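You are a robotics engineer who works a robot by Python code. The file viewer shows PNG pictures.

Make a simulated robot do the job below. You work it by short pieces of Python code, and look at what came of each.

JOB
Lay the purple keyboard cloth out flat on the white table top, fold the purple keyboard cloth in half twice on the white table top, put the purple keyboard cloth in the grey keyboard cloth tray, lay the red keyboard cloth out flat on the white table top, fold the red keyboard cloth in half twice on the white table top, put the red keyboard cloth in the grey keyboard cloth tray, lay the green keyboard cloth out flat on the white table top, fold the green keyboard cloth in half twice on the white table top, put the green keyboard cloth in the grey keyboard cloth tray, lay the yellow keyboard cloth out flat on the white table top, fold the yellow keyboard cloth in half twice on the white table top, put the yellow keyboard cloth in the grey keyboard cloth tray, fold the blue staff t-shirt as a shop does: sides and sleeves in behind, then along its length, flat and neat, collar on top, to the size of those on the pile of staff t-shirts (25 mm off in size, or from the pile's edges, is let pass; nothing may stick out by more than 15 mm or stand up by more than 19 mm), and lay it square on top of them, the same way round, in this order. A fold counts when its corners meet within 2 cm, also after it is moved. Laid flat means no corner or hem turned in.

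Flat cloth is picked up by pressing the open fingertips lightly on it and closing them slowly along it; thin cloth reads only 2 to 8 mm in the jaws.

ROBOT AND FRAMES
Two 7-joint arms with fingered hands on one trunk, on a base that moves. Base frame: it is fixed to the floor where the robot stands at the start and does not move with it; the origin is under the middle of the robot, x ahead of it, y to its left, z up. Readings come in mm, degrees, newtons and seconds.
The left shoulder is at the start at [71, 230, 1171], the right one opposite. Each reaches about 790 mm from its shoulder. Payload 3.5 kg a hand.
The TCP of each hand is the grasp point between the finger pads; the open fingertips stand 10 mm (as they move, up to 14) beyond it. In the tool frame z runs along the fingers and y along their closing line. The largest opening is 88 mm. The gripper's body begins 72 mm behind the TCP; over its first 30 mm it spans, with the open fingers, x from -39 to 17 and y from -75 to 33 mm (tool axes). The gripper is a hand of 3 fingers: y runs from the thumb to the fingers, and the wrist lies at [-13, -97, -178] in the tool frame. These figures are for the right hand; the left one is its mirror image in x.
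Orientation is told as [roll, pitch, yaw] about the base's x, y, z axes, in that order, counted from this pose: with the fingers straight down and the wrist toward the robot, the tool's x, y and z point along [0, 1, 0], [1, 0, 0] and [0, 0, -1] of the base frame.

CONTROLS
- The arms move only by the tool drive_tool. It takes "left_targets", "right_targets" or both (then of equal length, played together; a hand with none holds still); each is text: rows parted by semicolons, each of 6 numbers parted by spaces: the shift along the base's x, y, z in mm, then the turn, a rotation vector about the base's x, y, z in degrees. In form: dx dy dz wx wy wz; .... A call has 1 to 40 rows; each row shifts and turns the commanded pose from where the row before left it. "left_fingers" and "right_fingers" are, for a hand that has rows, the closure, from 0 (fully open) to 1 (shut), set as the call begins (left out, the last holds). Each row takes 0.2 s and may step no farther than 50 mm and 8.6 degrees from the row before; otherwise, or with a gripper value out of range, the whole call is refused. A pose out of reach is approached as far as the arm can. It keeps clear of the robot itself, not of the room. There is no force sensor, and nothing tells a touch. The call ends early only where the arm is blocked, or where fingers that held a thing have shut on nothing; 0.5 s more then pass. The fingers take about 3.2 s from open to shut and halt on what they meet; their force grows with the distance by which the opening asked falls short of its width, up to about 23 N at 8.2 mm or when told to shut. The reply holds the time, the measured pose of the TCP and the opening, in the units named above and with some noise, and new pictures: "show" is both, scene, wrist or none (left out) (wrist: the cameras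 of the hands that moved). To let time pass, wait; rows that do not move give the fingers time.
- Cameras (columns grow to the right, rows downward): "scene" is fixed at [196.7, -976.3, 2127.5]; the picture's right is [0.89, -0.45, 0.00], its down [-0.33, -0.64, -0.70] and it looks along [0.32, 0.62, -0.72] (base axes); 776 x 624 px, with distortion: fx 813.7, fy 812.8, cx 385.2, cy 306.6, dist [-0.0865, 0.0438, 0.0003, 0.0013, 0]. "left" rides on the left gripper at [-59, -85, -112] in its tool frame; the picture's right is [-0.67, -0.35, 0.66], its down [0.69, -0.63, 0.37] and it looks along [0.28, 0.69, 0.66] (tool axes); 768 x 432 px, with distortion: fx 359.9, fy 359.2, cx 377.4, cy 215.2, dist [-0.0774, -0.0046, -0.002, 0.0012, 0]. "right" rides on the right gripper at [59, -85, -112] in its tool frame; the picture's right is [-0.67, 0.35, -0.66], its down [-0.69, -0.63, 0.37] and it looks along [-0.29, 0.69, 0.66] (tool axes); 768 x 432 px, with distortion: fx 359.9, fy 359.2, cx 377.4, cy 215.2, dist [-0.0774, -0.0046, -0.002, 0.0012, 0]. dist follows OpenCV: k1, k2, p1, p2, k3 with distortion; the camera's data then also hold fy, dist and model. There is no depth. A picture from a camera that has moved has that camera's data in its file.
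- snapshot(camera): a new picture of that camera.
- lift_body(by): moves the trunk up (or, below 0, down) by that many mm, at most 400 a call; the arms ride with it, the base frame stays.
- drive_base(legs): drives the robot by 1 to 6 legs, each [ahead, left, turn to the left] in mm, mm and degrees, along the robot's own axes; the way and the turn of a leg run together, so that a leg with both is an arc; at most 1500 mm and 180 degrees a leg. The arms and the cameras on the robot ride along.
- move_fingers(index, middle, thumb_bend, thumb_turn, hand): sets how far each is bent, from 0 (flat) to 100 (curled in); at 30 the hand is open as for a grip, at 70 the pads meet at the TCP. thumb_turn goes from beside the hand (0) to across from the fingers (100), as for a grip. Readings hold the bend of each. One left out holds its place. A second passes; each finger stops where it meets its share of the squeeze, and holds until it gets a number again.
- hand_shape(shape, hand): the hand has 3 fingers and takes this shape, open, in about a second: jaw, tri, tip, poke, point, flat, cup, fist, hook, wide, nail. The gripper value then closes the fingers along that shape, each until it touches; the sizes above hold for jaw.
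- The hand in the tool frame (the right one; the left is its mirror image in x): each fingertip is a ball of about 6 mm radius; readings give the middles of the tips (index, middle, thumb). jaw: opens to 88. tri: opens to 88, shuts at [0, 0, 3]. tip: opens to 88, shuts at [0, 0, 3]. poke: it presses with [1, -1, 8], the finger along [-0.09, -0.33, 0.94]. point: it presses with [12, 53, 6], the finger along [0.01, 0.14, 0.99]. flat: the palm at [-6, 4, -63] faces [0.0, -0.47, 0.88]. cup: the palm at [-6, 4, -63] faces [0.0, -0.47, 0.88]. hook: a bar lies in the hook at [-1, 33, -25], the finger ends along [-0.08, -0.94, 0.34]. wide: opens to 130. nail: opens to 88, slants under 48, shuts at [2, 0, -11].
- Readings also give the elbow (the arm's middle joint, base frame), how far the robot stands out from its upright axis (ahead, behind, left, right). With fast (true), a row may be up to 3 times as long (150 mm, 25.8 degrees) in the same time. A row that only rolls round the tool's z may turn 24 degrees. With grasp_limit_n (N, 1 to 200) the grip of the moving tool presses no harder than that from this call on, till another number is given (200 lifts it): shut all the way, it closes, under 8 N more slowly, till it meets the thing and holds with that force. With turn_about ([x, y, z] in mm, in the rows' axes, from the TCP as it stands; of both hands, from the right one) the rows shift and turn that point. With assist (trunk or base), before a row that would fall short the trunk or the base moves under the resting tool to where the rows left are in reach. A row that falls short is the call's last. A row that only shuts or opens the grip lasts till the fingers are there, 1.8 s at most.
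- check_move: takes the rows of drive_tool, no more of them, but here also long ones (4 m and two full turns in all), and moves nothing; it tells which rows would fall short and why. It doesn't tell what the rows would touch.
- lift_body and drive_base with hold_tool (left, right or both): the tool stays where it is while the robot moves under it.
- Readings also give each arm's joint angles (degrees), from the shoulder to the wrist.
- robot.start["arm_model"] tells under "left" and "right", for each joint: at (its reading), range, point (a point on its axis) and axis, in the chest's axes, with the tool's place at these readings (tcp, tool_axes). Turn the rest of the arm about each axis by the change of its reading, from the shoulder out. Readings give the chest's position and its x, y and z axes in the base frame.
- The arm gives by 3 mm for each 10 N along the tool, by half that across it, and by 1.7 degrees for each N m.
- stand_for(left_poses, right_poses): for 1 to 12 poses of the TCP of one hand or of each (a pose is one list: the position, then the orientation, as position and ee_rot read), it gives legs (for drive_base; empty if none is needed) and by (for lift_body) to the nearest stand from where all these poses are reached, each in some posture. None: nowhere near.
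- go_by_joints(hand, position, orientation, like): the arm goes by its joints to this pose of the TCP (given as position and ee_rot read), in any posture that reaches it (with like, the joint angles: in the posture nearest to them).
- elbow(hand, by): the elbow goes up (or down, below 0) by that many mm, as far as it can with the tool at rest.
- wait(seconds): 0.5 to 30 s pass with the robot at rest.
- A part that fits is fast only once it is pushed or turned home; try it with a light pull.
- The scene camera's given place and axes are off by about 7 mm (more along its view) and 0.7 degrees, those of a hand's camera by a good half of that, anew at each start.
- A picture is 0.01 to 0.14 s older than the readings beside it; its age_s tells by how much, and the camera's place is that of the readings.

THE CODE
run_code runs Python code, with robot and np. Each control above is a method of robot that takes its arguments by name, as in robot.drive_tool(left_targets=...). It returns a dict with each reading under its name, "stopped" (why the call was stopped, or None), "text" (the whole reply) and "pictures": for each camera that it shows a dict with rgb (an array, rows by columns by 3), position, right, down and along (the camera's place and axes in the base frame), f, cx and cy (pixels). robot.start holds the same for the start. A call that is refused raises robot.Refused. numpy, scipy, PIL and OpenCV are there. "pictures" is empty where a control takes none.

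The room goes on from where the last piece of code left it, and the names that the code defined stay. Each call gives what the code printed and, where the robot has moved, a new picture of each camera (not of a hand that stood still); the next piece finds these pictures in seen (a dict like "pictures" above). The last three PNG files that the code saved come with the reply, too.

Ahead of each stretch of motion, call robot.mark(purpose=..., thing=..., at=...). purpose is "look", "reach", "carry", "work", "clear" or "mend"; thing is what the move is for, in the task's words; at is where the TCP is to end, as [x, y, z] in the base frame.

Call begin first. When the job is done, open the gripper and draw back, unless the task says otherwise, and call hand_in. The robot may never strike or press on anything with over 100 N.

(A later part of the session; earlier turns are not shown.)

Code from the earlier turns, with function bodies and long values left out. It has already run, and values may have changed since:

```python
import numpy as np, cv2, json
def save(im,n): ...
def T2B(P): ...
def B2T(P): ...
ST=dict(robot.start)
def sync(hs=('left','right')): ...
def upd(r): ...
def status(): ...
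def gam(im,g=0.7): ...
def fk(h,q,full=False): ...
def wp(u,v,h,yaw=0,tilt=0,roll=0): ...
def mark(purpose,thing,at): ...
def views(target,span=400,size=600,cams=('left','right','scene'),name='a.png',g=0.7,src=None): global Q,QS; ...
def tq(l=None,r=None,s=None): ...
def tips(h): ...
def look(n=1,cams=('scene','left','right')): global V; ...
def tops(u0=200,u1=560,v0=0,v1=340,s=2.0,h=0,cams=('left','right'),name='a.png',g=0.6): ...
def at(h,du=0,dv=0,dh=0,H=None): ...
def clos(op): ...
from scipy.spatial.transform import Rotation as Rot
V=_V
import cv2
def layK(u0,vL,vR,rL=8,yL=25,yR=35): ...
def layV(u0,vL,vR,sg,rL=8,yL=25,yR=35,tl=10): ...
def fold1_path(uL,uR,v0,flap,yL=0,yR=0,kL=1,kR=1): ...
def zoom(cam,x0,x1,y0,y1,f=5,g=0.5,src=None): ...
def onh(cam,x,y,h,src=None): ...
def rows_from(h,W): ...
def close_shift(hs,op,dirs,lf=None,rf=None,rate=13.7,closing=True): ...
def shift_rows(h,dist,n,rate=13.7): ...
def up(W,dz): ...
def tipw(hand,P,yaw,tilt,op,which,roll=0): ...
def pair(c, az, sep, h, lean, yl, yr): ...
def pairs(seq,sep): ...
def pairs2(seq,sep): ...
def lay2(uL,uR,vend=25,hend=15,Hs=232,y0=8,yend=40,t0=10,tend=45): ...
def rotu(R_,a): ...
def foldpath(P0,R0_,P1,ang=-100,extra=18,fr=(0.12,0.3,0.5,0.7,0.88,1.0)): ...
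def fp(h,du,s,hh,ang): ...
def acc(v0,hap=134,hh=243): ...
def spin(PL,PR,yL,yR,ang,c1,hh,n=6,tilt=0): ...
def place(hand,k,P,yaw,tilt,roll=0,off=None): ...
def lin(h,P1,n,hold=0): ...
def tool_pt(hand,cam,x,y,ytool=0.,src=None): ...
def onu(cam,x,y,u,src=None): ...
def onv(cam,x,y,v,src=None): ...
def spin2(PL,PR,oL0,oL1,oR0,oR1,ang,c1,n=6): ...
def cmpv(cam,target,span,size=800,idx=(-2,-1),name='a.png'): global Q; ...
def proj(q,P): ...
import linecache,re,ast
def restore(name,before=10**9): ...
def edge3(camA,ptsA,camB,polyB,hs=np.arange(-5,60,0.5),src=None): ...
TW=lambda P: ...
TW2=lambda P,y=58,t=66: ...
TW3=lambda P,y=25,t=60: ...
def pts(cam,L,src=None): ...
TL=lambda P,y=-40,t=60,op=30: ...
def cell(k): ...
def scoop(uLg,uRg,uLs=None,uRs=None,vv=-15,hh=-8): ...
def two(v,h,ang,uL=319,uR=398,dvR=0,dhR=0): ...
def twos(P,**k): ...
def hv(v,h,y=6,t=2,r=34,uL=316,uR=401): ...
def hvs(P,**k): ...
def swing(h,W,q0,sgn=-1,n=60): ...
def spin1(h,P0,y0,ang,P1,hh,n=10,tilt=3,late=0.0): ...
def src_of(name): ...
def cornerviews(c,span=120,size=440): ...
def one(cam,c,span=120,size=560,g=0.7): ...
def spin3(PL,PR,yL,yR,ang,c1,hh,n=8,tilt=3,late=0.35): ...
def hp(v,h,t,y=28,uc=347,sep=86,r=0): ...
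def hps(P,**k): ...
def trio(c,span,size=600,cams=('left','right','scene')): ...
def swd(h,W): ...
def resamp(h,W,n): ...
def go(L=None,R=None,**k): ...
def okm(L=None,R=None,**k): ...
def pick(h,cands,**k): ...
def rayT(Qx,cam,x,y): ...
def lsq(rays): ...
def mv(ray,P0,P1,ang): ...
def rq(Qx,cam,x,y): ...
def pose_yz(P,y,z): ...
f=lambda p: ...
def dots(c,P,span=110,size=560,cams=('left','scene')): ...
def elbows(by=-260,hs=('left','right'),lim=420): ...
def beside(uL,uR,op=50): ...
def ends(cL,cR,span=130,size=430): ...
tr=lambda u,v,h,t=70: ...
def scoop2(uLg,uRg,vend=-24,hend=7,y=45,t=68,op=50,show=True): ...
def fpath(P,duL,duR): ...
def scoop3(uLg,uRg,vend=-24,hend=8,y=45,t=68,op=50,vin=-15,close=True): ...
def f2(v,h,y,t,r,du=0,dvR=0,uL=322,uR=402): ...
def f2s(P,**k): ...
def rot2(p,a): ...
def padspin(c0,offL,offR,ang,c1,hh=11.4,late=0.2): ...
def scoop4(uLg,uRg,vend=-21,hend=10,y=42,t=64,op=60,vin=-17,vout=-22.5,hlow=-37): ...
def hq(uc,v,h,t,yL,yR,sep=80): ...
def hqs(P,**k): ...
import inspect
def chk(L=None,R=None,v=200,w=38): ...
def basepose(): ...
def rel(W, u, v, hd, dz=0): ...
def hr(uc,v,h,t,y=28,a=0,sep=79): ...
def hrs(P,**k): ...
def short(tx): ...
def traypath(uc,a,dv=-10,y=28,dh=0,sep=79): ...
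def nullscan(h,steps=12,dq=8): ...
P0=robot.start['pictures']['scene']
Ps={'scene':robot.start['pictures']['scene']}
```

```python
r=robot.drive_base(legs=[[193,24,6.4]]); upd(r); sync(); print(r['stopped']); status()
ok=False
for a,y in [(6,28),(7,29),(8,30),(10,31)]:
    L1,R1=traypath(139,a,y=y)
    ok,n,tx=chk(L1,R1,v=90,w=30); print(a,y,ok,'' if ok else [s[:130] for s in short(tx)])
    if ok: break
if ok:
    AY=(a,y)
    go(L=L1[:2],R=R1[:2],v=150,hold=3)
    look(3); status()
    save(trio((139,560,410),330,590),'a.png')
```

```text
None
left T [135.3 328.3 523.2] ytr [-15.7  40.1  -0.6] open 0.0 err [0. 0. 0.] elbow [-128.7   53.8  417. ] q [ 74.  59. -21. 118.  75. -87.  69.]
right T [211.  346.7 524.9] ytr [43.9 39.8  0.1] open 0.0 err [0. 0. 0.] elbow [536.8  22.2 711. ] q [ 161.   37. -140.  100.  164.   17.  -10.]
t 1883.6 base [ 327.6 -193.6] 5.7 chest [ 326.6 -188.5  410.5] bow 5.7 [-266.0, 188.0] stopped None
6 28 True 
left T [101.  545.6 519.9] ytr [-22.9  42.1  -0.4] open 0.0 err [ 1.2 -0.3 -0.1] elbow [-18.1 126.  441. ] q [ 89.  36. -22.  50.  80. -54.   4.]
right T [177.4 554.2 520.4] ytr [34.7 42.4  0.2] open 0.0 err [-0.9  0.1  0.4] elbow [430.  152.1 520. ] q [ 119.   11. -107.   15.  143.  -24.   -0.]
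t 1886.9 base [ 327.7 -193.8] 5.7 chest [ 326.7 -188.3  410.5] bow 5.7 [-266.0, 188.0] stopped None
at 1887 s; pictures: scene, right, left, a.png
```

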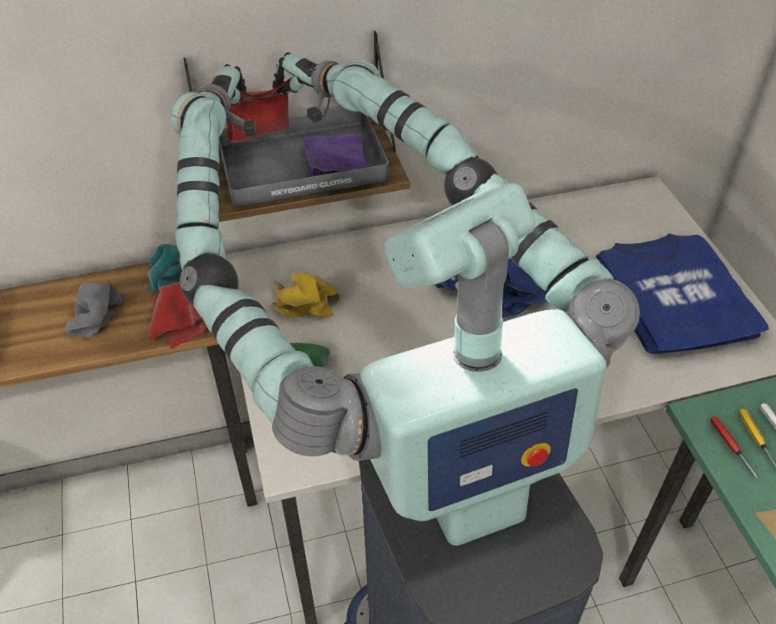

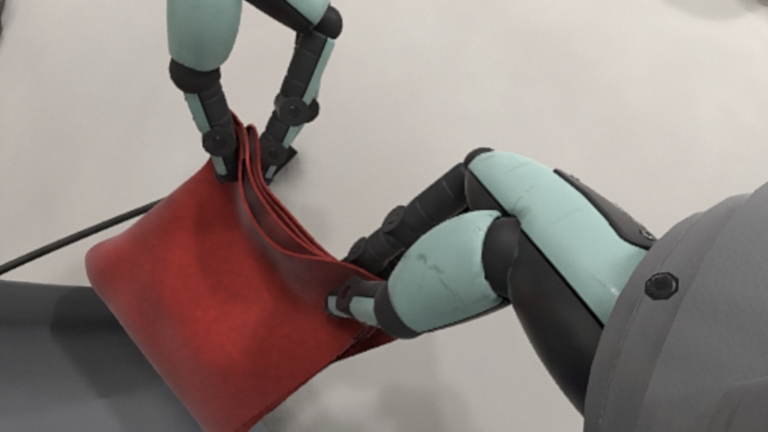

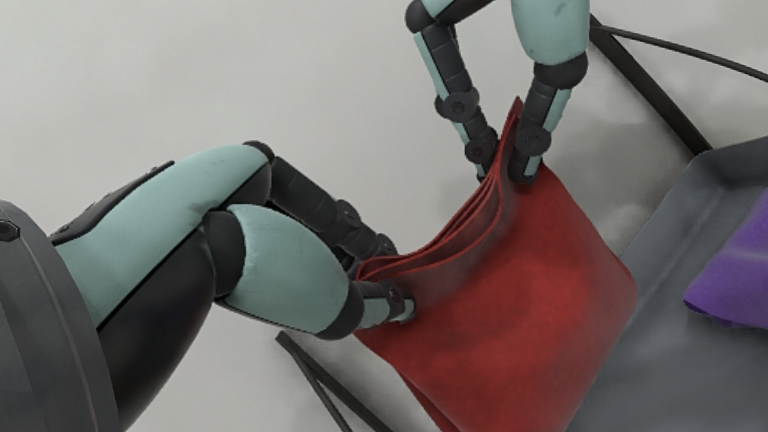

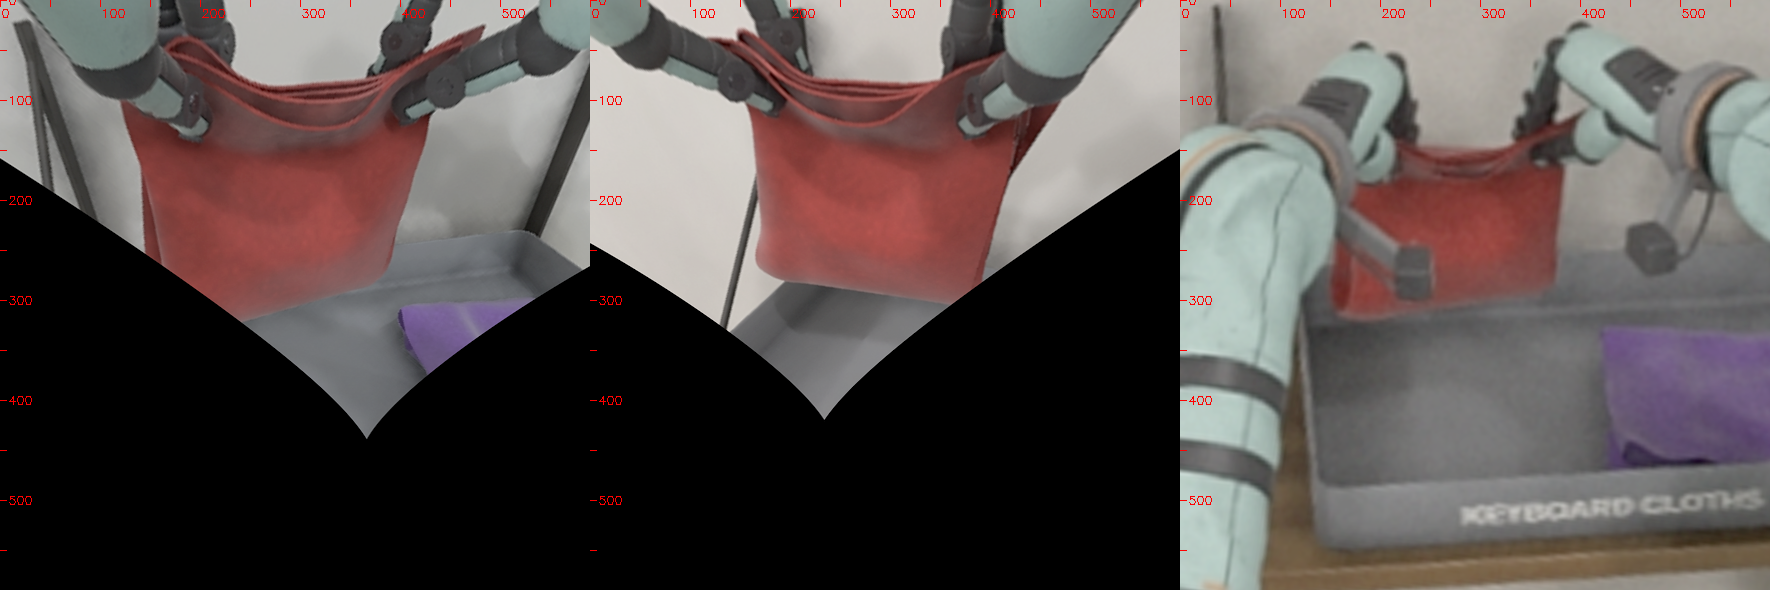

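```python
go(L=L1[2:4],R=R1[2:4],v=90); look(2); a=trio((139,565,390),260,560); status()
go(L=L1[4:7],R=R1[4:7],v=60); look(3); b=trio((139,555,365),260,560); status()
save(np.vstack([a,b]),'a.png')
```

```text
left T [100.2 561.8 458.6] ytr [-21.9  52.1   0. ] open 0.0 err [ 0.5 -0.1  0.6] elbow [-26.9 119.  374. ] q [ 76.  34. -20.  57.  73. -35.  -4.]
right T [177.7 571.6 458.8] ytr [34.4 52.1 -0.3] open 0.0 err [-0.6  1.5  0.8] elbow [443.8 159.1 518. ] q [ 120.   12. -138.   33.  142.   11.   12.]
t 1888.5 base [ 327.7 -193.8] 5.7 chest [ 327.  -188.3  410.4] bow 5.7 [-266.0, 188.0] stopped None
left T [101.  524.7 398.2] ytr [-21.7  38.3  -0.2] open 0.0 err [ 1.3 -1.1  0.2] elbow [-50.1 102.9 357. ] q [ 71.  38. -24.  68.  70. -51.  13.]
right T [177.2 533.2 398.7] ytr [34.1 38.2  0. ] open 0.0 err [-1.1 -0.9  0.7] elbow [440.6 145.2 552. ] q [ 126.   13. -144.   48.  156.    6.    7.]
t 1890.4 base [ 327.7 -193.8] 5.7 chest [ 327.  -189.5  412. ] bow 5.6 [-266.0, 188.0] stopped None
at 1890 s; pictures: scene, right, left, a.png
```

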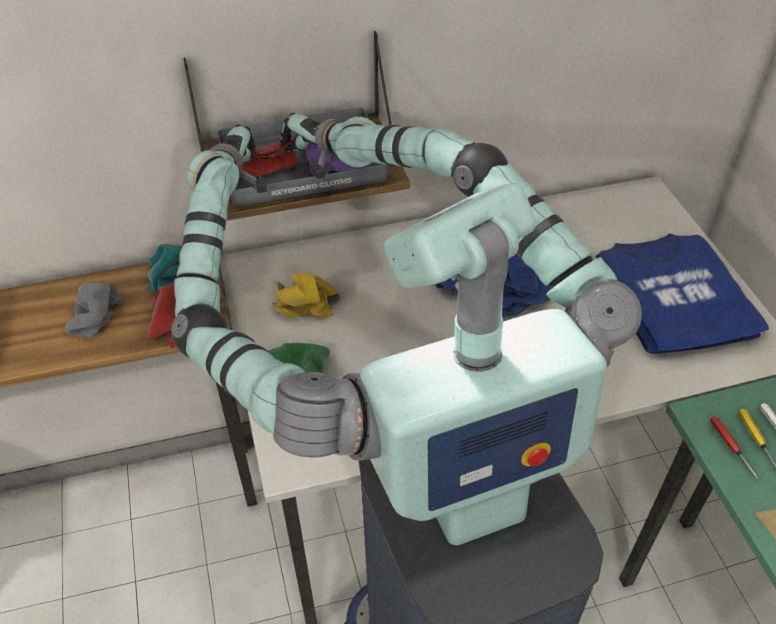

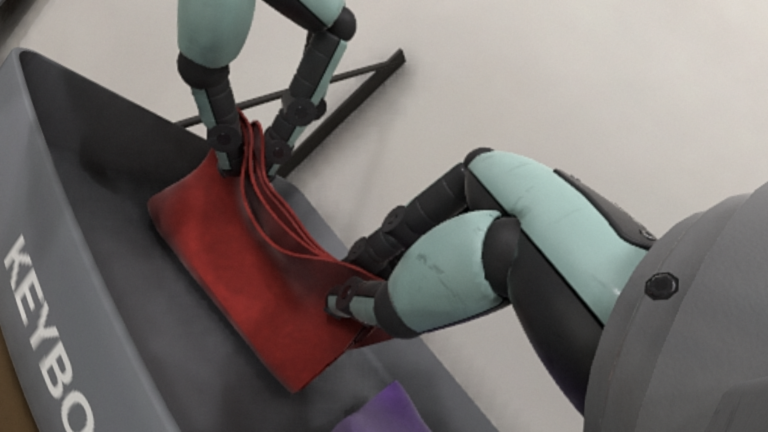

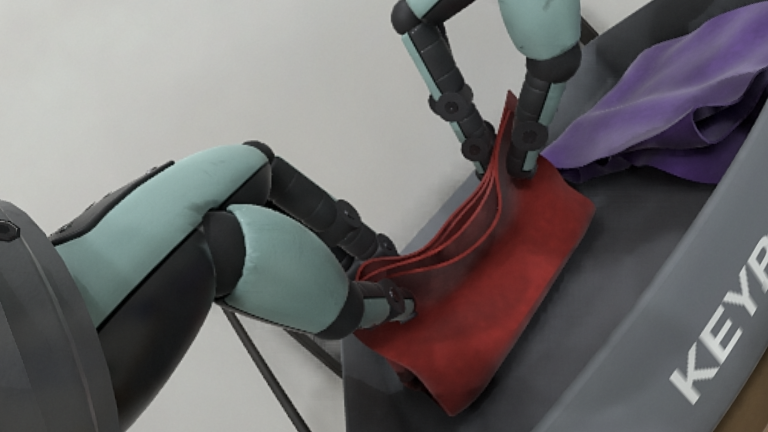

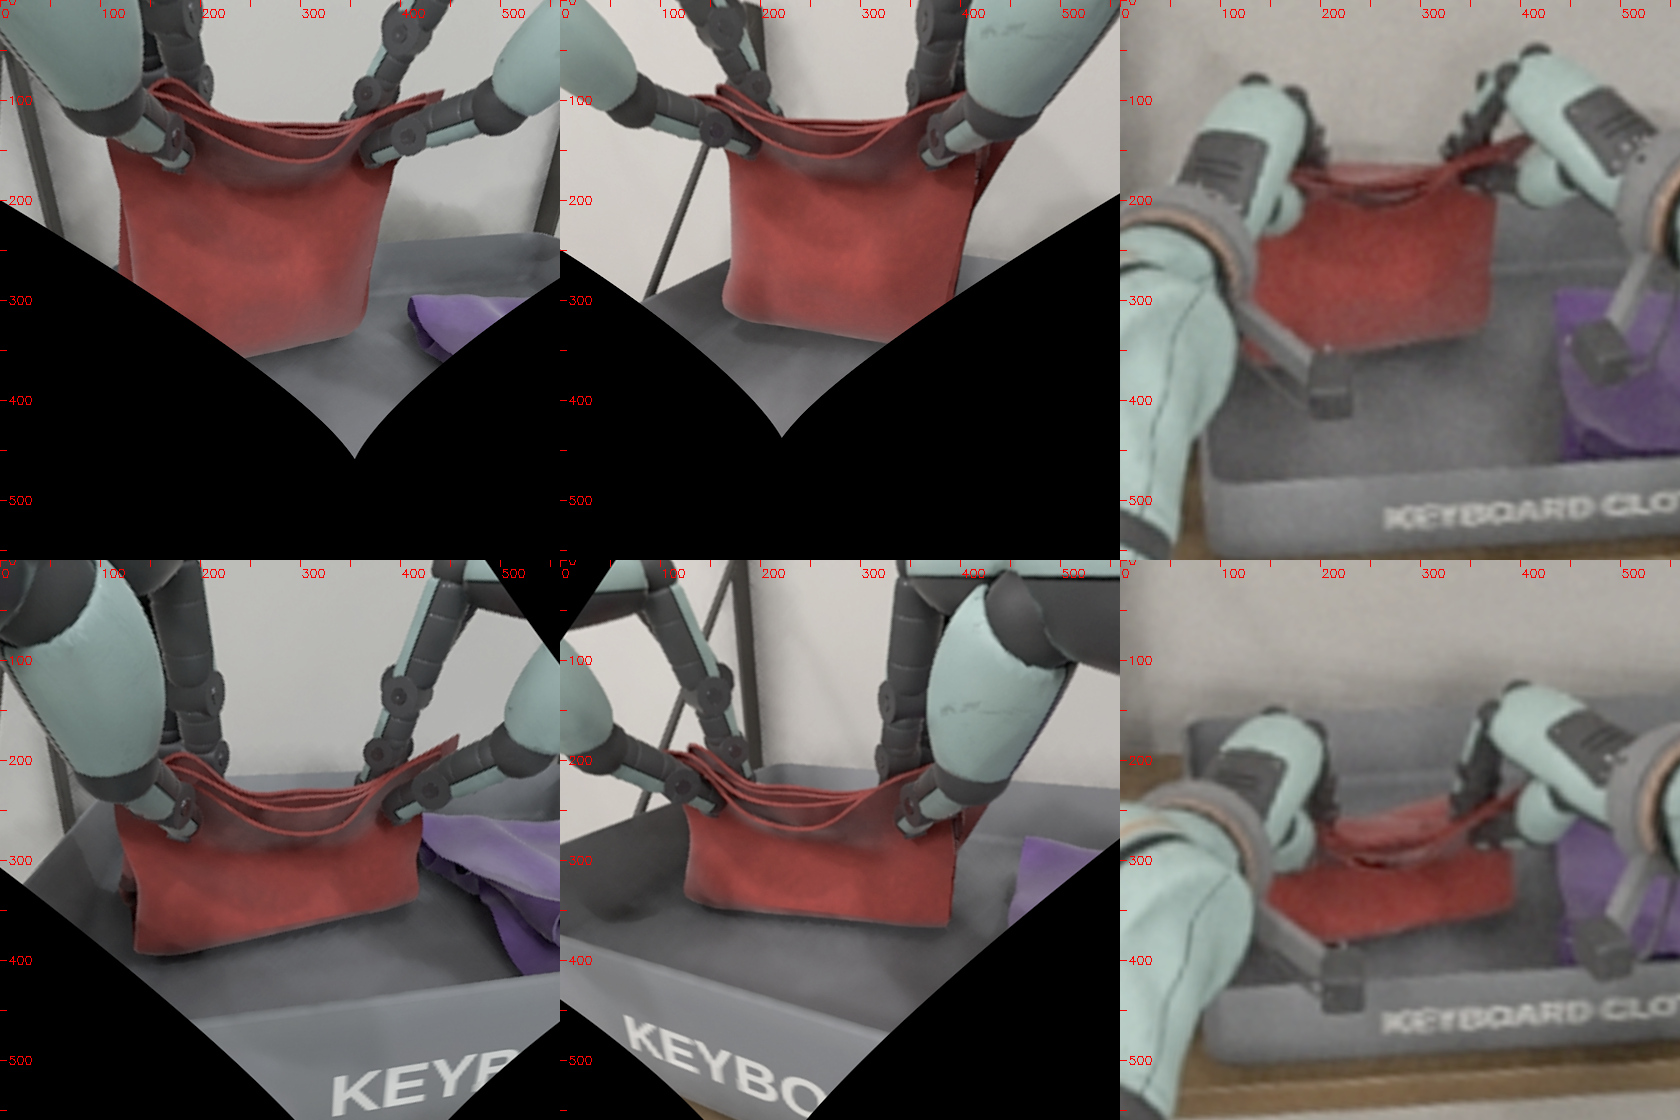

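```python
views((139,555,365),260,560,name='b.png')
print(tq(l=(136,391),r=(126,338)),tq(l=(416,340),r=(388,365)))
save(np.hstack([one('scene',(139,555,365),200,800),one('left',(85,545,360),110,800)]),'a.png')
```

```text
(array([ 76. , 518.9, 338.6]), [1.4, 1.4]) (array([193.9, 526.1, 346.5]), [2.5, 2.5])
at 1890 s; pictures: b.png, a.png
```

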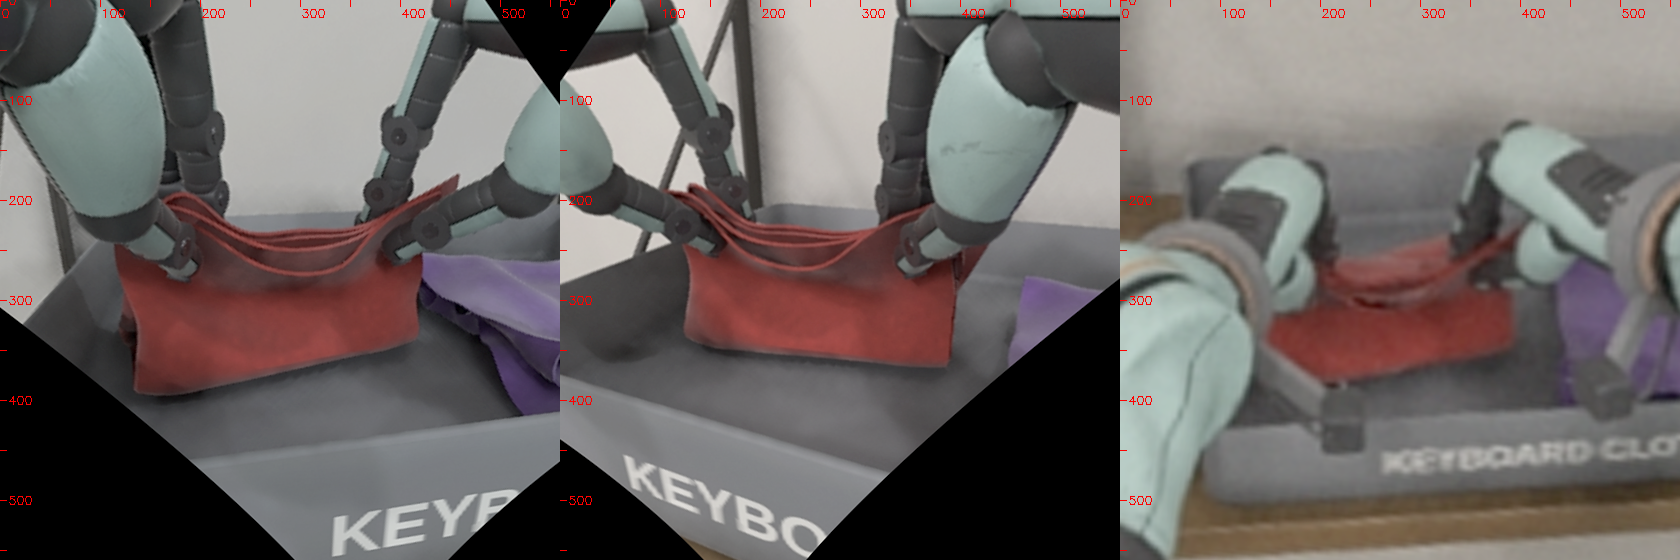

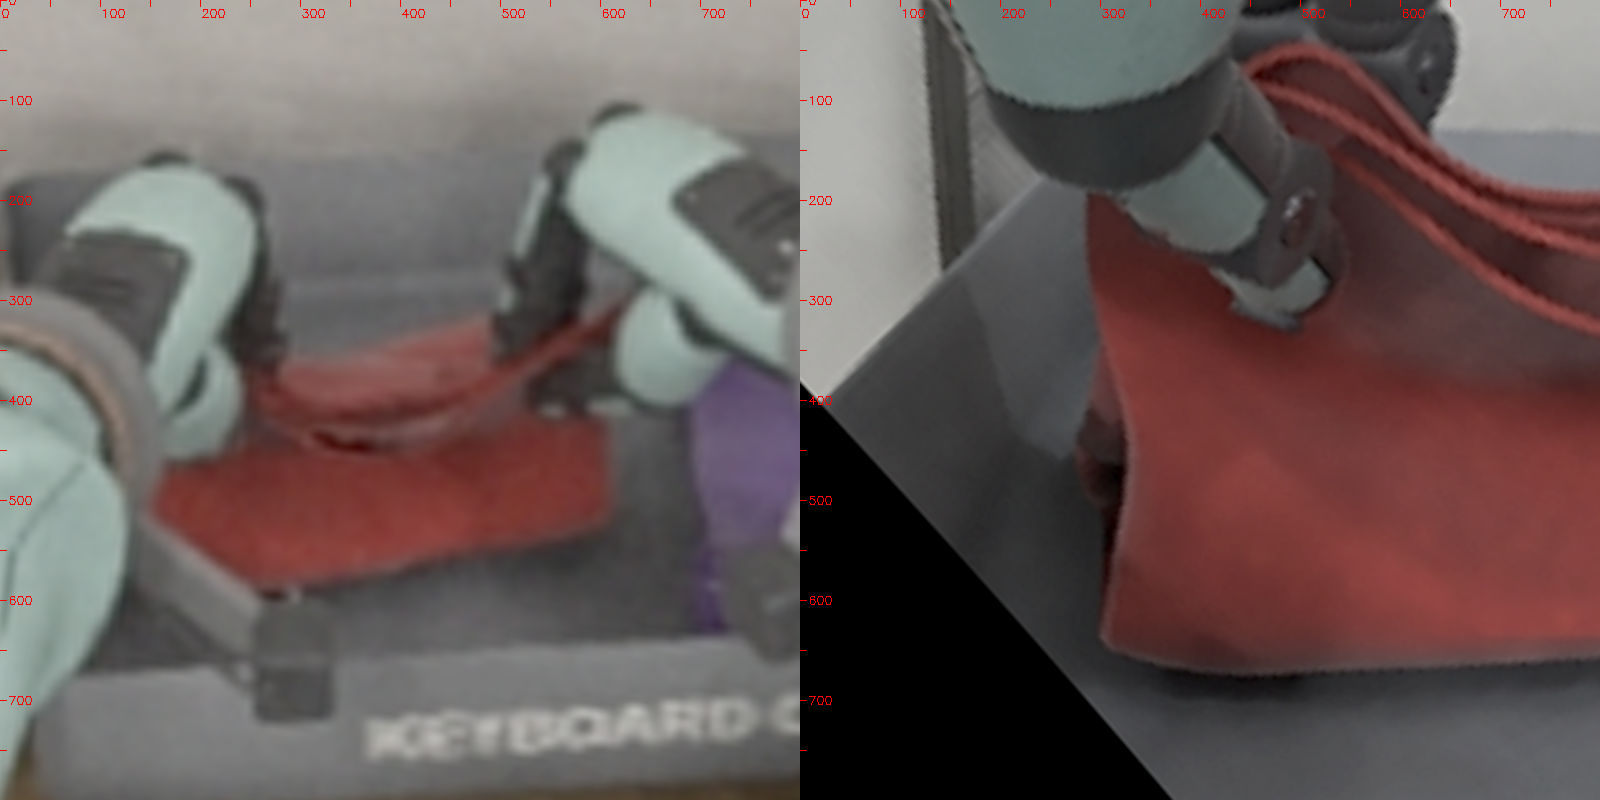

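```python
def lastp(a,y): return hrs([(139,515,386,31,y,a),(139,495,374,25,y,a)])
for a,y in [(6,27),(6,28),(7,29),(8,30),(10,31)]:
    L2,R2=lastp(a,y)
    if okm(L=L2,R=R2,v=50): break
print(a,y)
go(L=L2,R=R2,v=50); look(3); status()
save(trio((139,535,350),260,590),'a.png')
tops(30,380,400,660,3,345,cams=['scene'],name='b.png')
```

```text
6 27
left T [101.8 489.3 374.5] ytr [-20.9  25.1  -0.2] open 0.0 err [ 2.1 -1.6  0.5] elbow [-61.6  99.5 366. ] q [ 72.  41. -27.  74.  75. -68.  25.]
right T [176.5 497.3 374.8] ytr [33.  25.1  0.1] open 0.0 err [-1.8 -1.8  0.8] elbow [437.8 134.4 569. ] q [ 130.   13. -142.   52.  148.  -10.   24.]
t 1891.9 base [ 327.7 -193.8] 5.7 chest [ 326.8 -189.6  410.3] bow 5.7 [-266.0, 188.0] stopped None
at 1892 s; pictures: scene, right, left, a.png, b.png
```

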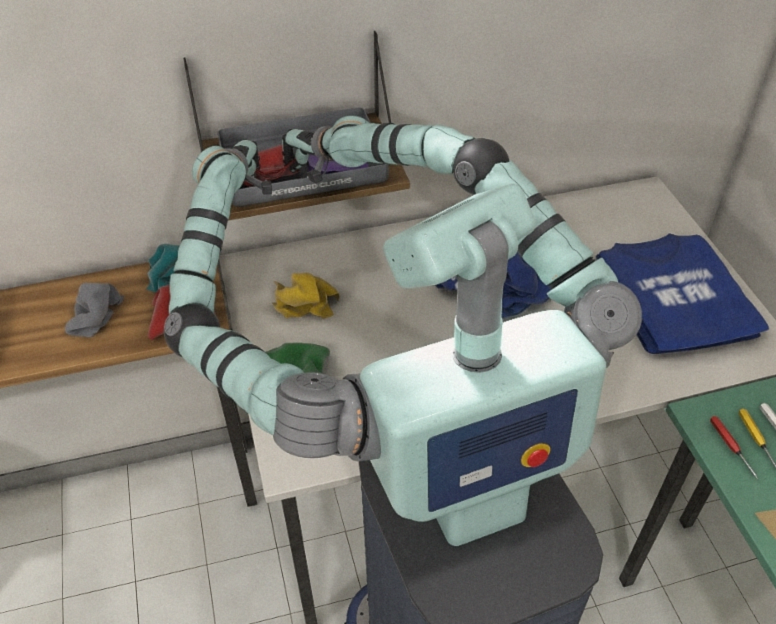

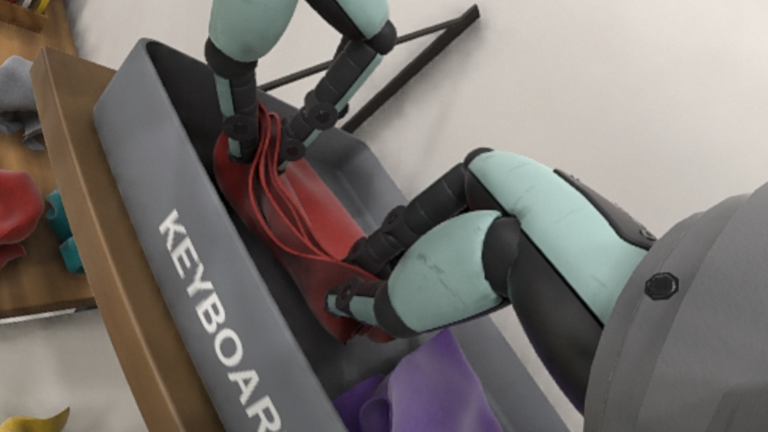

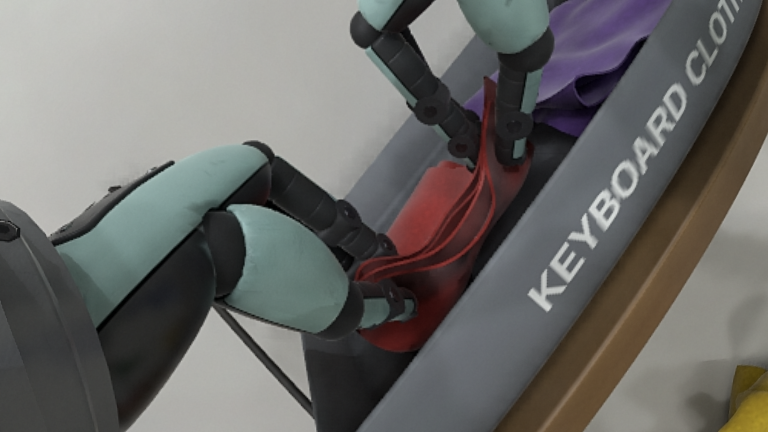

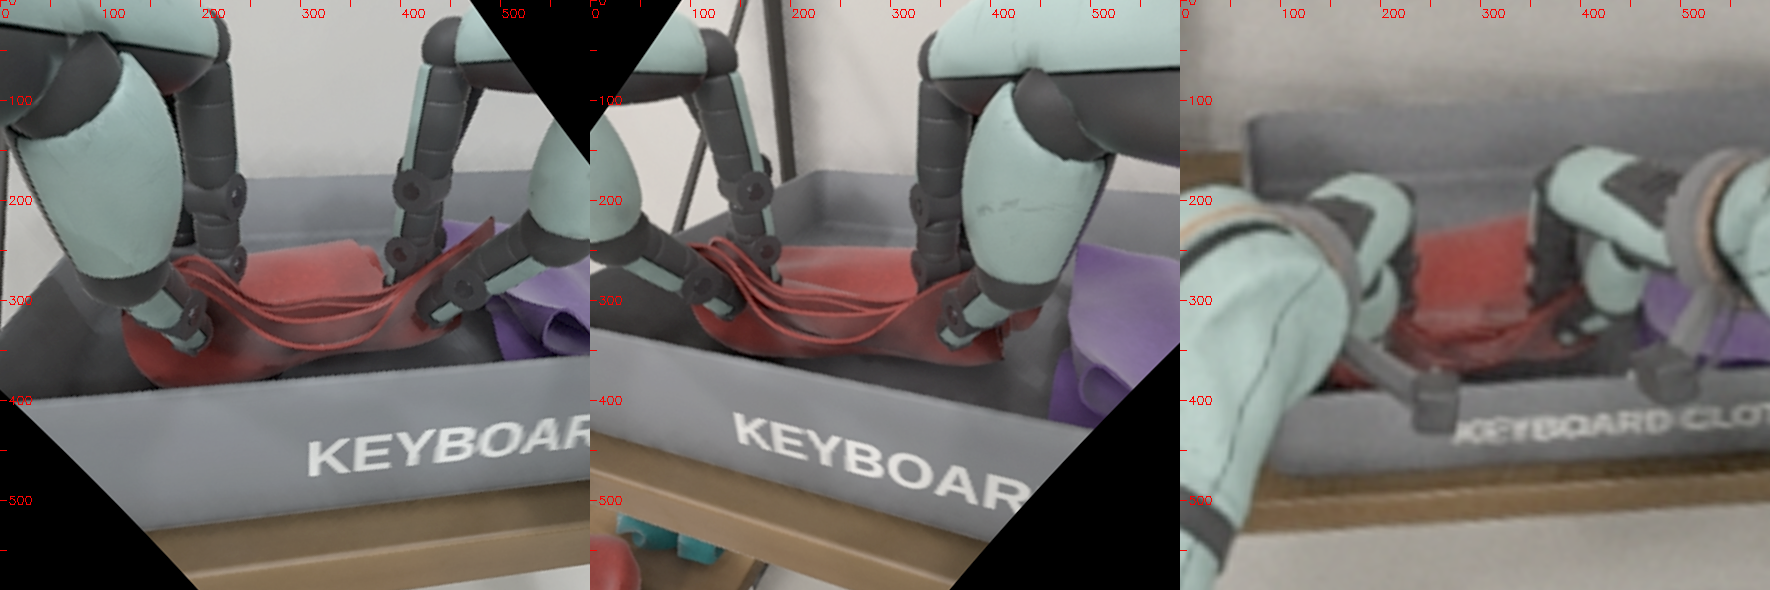

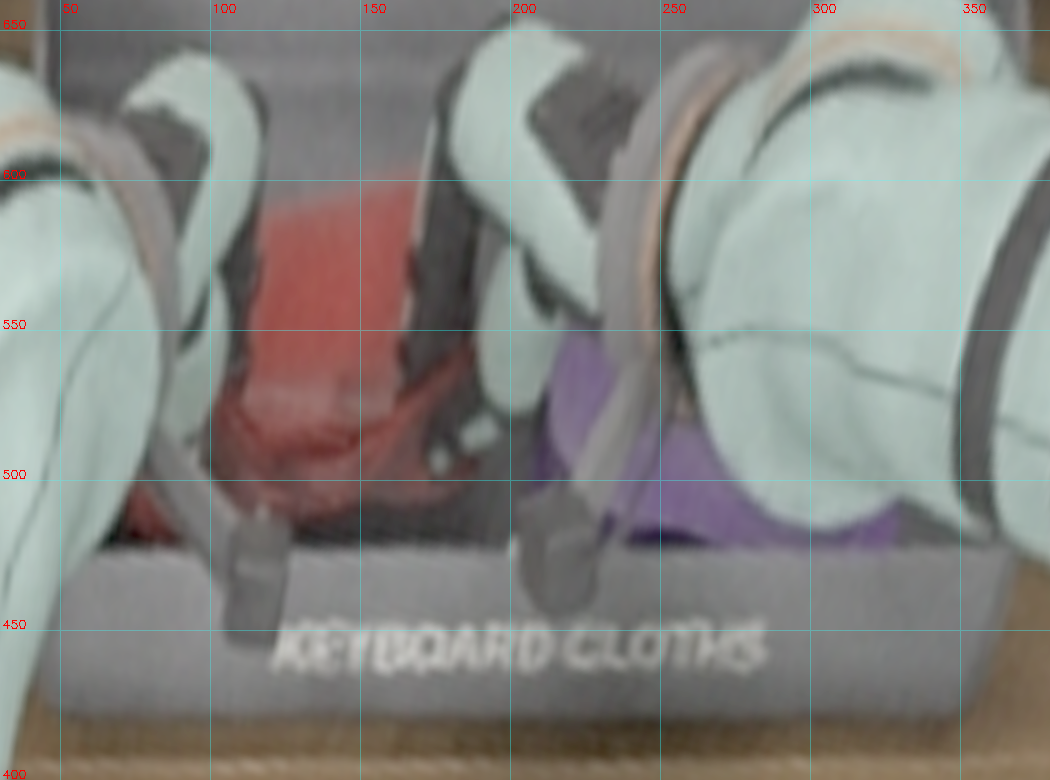

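```python
sync()
c=None
for yL,yR in [(-23,31),(-22,33),(-21,35)]:
    L2=[wp(100,494,364,yL,27),wp(100,510,361,yL,30)]; R2=[wp(177,497,364,yR,27),wp(177,511,361,yR,30)]
    if okm(L=L2,R=R2,v=40): break
print(yL,yR)
go(L=L2,R=R2,v=40); look(2); a=trio((139,535,350),240,560)
mark('clear','red keyboard cloth',(215,470,420))
go(L=at('left',0,0,5),R=at('right',0,0,5),lf=clos(22),rf=clos(22),v=20,hold=3)
look(2); b=trio((139,535,350),240,560); print(tips('left'),tips('right')); status()
save(np.vstack([a,b]),'a.png'); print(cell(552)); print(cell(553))
```

```text
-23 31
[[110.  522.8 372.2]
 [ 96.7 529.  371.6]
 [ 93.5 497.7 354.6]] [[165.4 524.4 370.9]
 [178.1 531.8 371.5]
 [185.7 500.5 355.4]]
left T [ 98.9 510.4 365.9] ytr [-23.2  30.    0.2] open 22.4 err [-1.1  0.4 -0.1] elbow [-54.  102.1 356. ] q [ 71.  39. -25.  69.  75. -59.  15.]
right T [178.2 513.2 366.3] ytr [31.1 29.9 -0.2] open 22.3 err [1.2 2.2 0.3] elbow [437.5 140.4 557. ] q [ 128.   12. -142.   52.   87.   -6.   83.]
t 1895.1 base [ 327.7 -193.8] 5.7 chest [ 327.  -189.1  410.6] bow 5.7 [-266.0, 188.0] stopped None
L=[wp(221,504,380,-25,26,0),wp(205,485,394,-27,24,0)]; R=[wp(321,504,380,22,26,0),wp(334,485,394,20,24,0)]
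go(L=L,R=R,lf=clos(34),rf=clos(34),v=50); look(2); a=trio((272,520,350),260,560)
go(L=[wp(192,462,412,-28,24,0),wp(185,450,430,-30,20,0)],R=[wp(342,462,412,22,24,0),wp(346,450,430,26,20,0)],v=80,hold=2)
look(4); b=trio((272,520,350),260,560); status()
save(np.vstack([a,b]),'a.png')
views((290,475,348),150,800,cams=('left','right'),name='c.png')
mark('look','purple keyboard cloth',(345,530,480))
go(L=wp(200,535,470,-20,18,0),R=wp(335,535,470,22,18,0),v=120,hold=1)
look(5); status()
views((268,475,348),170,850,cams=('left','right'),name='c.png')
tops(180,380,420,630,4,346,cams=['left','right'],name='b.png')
at 1895 s; pictures: scene, right, left, a.png
```

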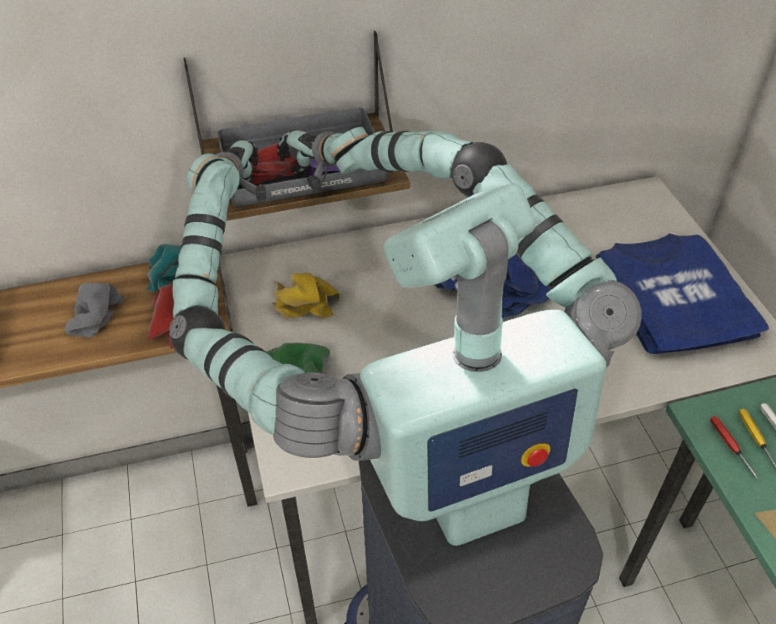

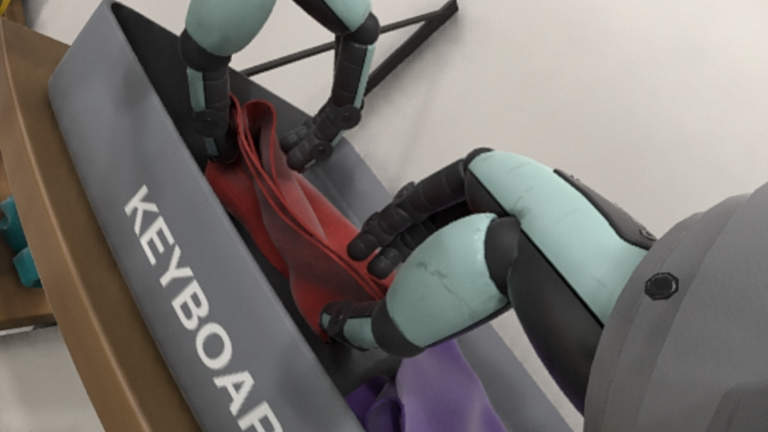

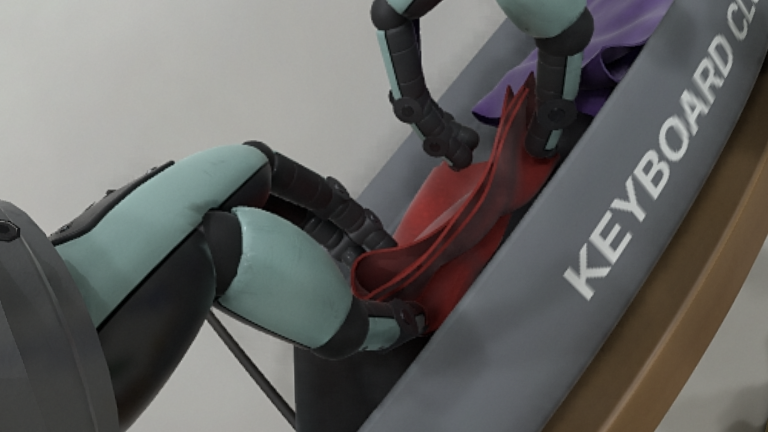

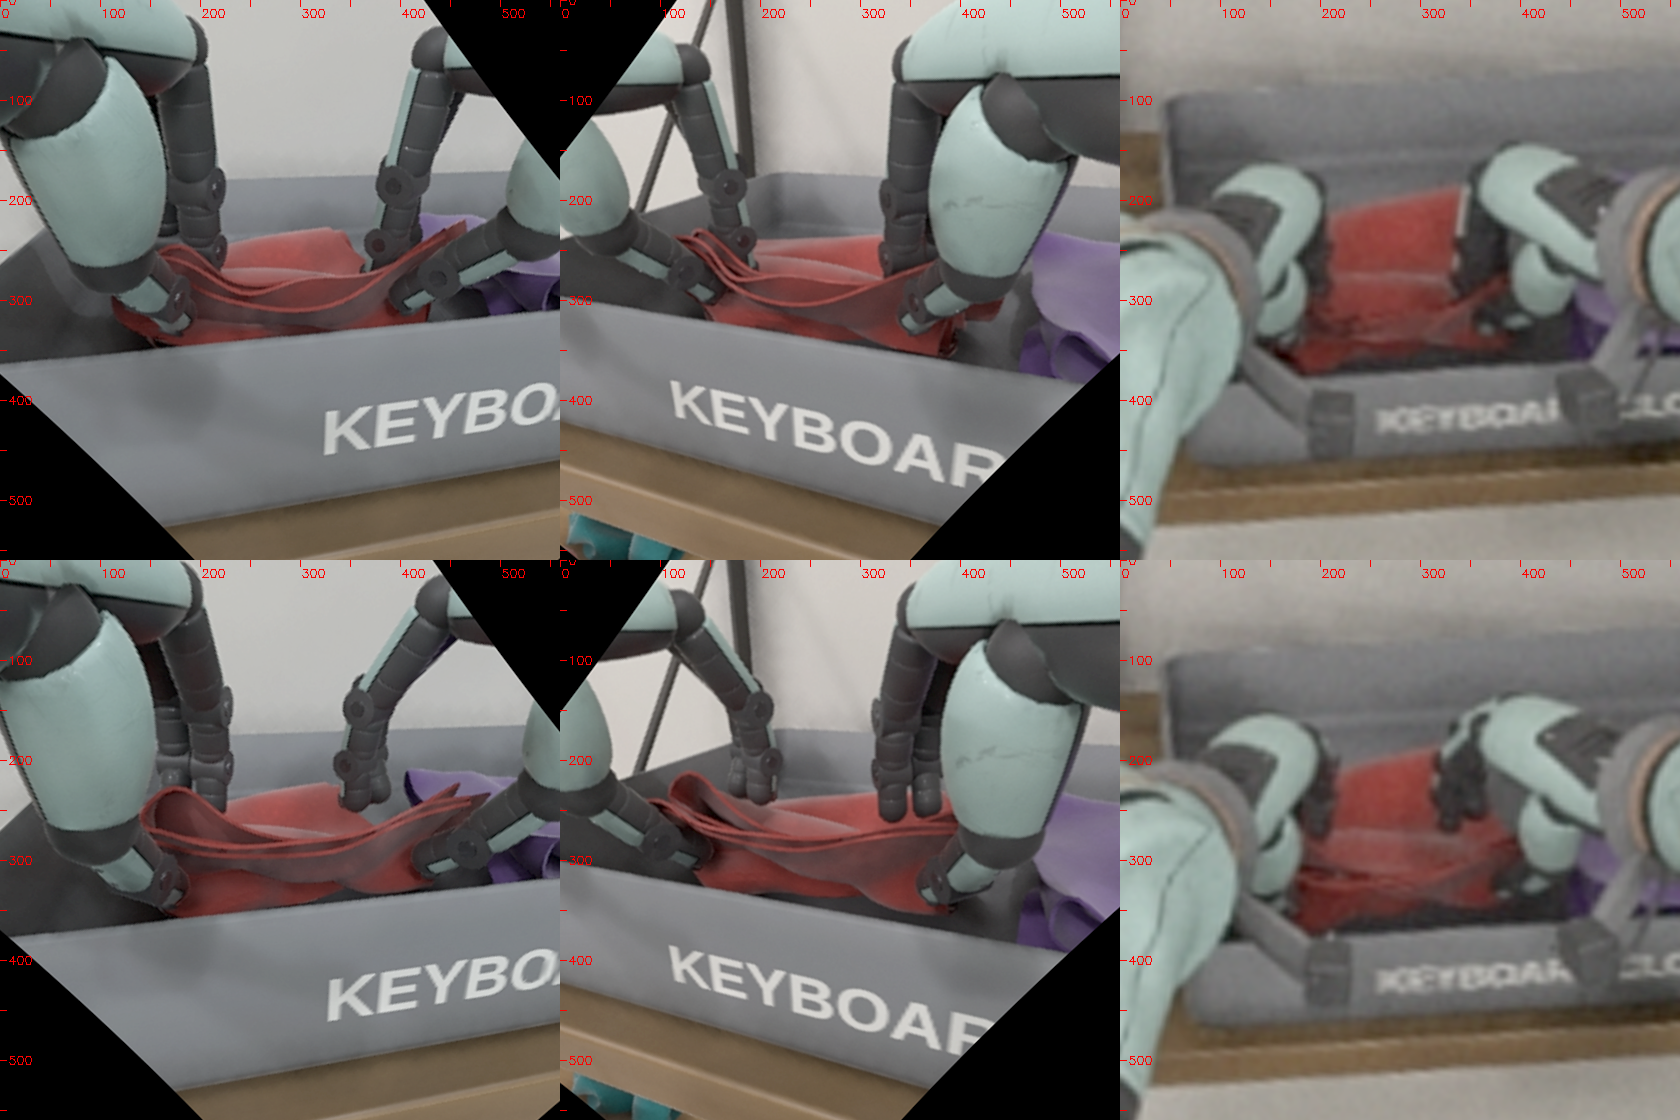

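```python
L=[wp(91,494,380,-23,26,0),wp(78,477,396,-23,24,0)]
R=pick('R',[[wp(187,495,380,y,26,0),wp(200,477,396,y,24,0)] for y in (30,33,36,27)],v=50)
go(L=L,R=R,lf=clos(34),rf=clos(34),v=50); look(2); a=trio((139,515,350),240,560)
L=[wp(70,462,418,-23,22,0),wp(72,475,465,-18,5,0)]
R=pick('R',[[wp(206,462,418,y,22,0),wp(206,478,465,y,5,0)] for y in (28,32,36,24)],v=90)
go(L=L,R=R,v=90,hold=2)
look(4); status()
save(a,'a.png')
views((139,490,348),170,850,cams=('left','right'),name='c.png')
tops(40,360,420,640,2.8,346,cams=['left','scene'],name='b.png')
```

```text
4 rows: right hand would fall short: row 4 (row 4: the arm is stretched; short by 7.0 mm and 2.0 degrees; no clear posture reaches the last pose from here; it does with the base 100.0 mm ahead and 0.0 to the left; it does with the tool turned by [14.0, 26.0, 2.0] degrees about the base axes; with assist the robot looks for a place from which the rows are in reach)
Traceback (most recent call last):
  File "code612", line 5, in <module>
    R=pick('R',[[wp(206,462,418,y,22,0),wp(206,478,465,y,5,0)] for y in (28,32,36,24)],v=90)
  File "code560", line 11, in pick
    go(**{h:cands[0]},check=True); raise RuntimeError('no candidate '+h)
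                                   ^^^^^^^^^^^^^^^^^^^^^^^^^^^^^^^^^^^^^
RuntimeError: no candidate R
at 1898 s; pictures: scene, right, left
```

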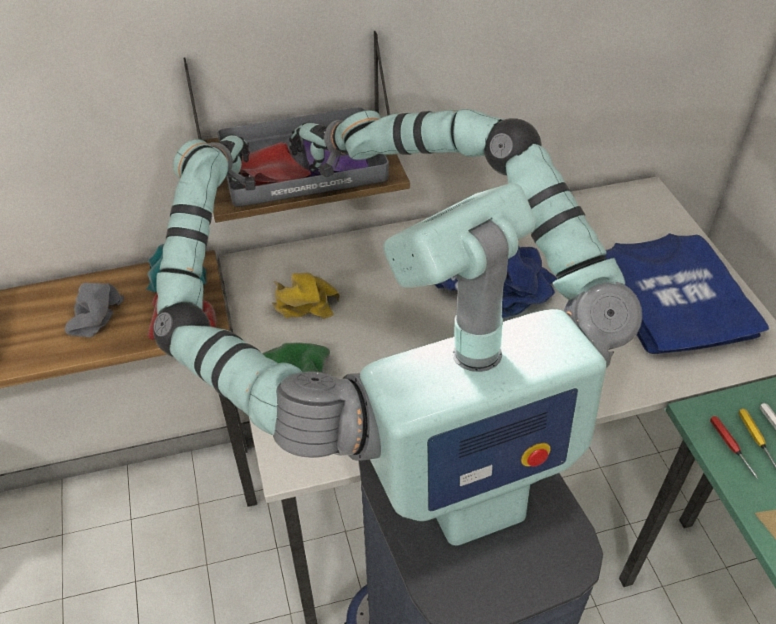

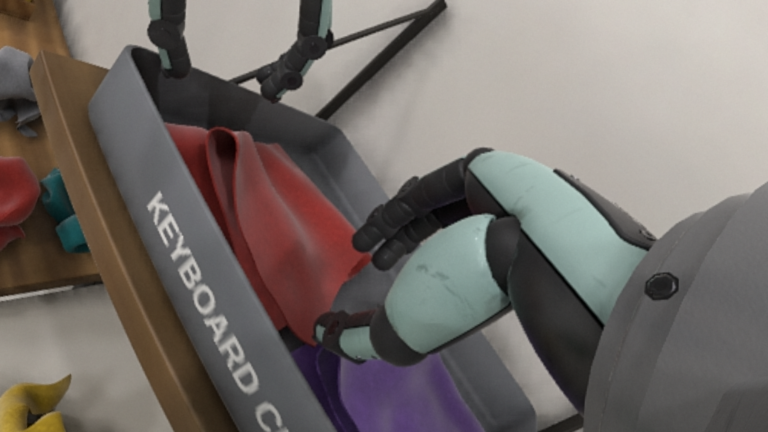

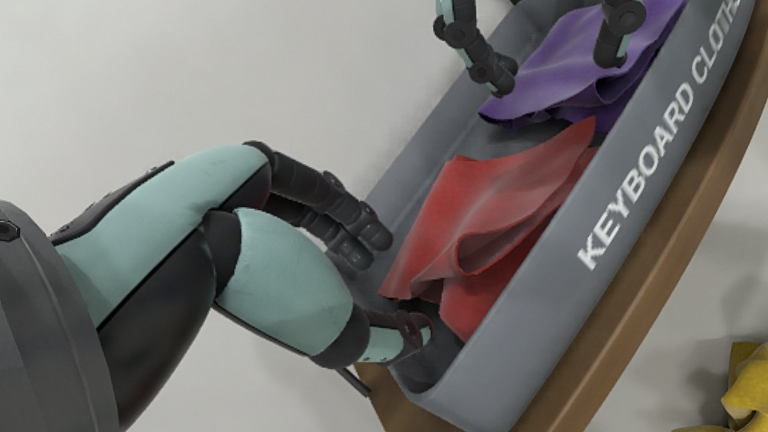

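```python
sync()
L=[wp(70,468,420,-23,20,0),wp(72,480,465,-18,8,0)]
R=pick('R',[[wp(206,465,420,y,22,0),wp(215,v,465,y,t,0)] for y,v,t in ((28,470,10),(28,460,10),(28,455,14),(32,450,14),(28,440,16))],v=90)
go(L=L,R=R,v=90,hold=2)
look(4); status()
views((139,490,348),170,850,cams=('left','right'),name='c.png')
tops(40,360,420,640,2.8,346,cams=['left','scene'],name='b.png')
```

```text
left T [ 72.1 480.7 464.6] ytr [-18.1   8.    0. ] open 32.9 err [ 0.1  0.7 -0.4] elbow [-15.4 122.4 482. ] q [ 96.  39. -32.  46.  93. -95.  26.]
right T [213.9 469.5 465.2] ytr [28.1 10.2 -0.2] open 32.9 err [-1.1 -0.5  0.2] elbow [472.4 144.7 576. ] q [ 126.   22. -103.   39.  131.  -60.   38.]
t 1899.7 base [ 327.7 -193.8] 5.7 chest [ 327.  -189.1  411.1] bow 5.6 [-266.0, 188.0] stopped None
at 1900 s; pictures: scene, right, left, c.png, b.png
```

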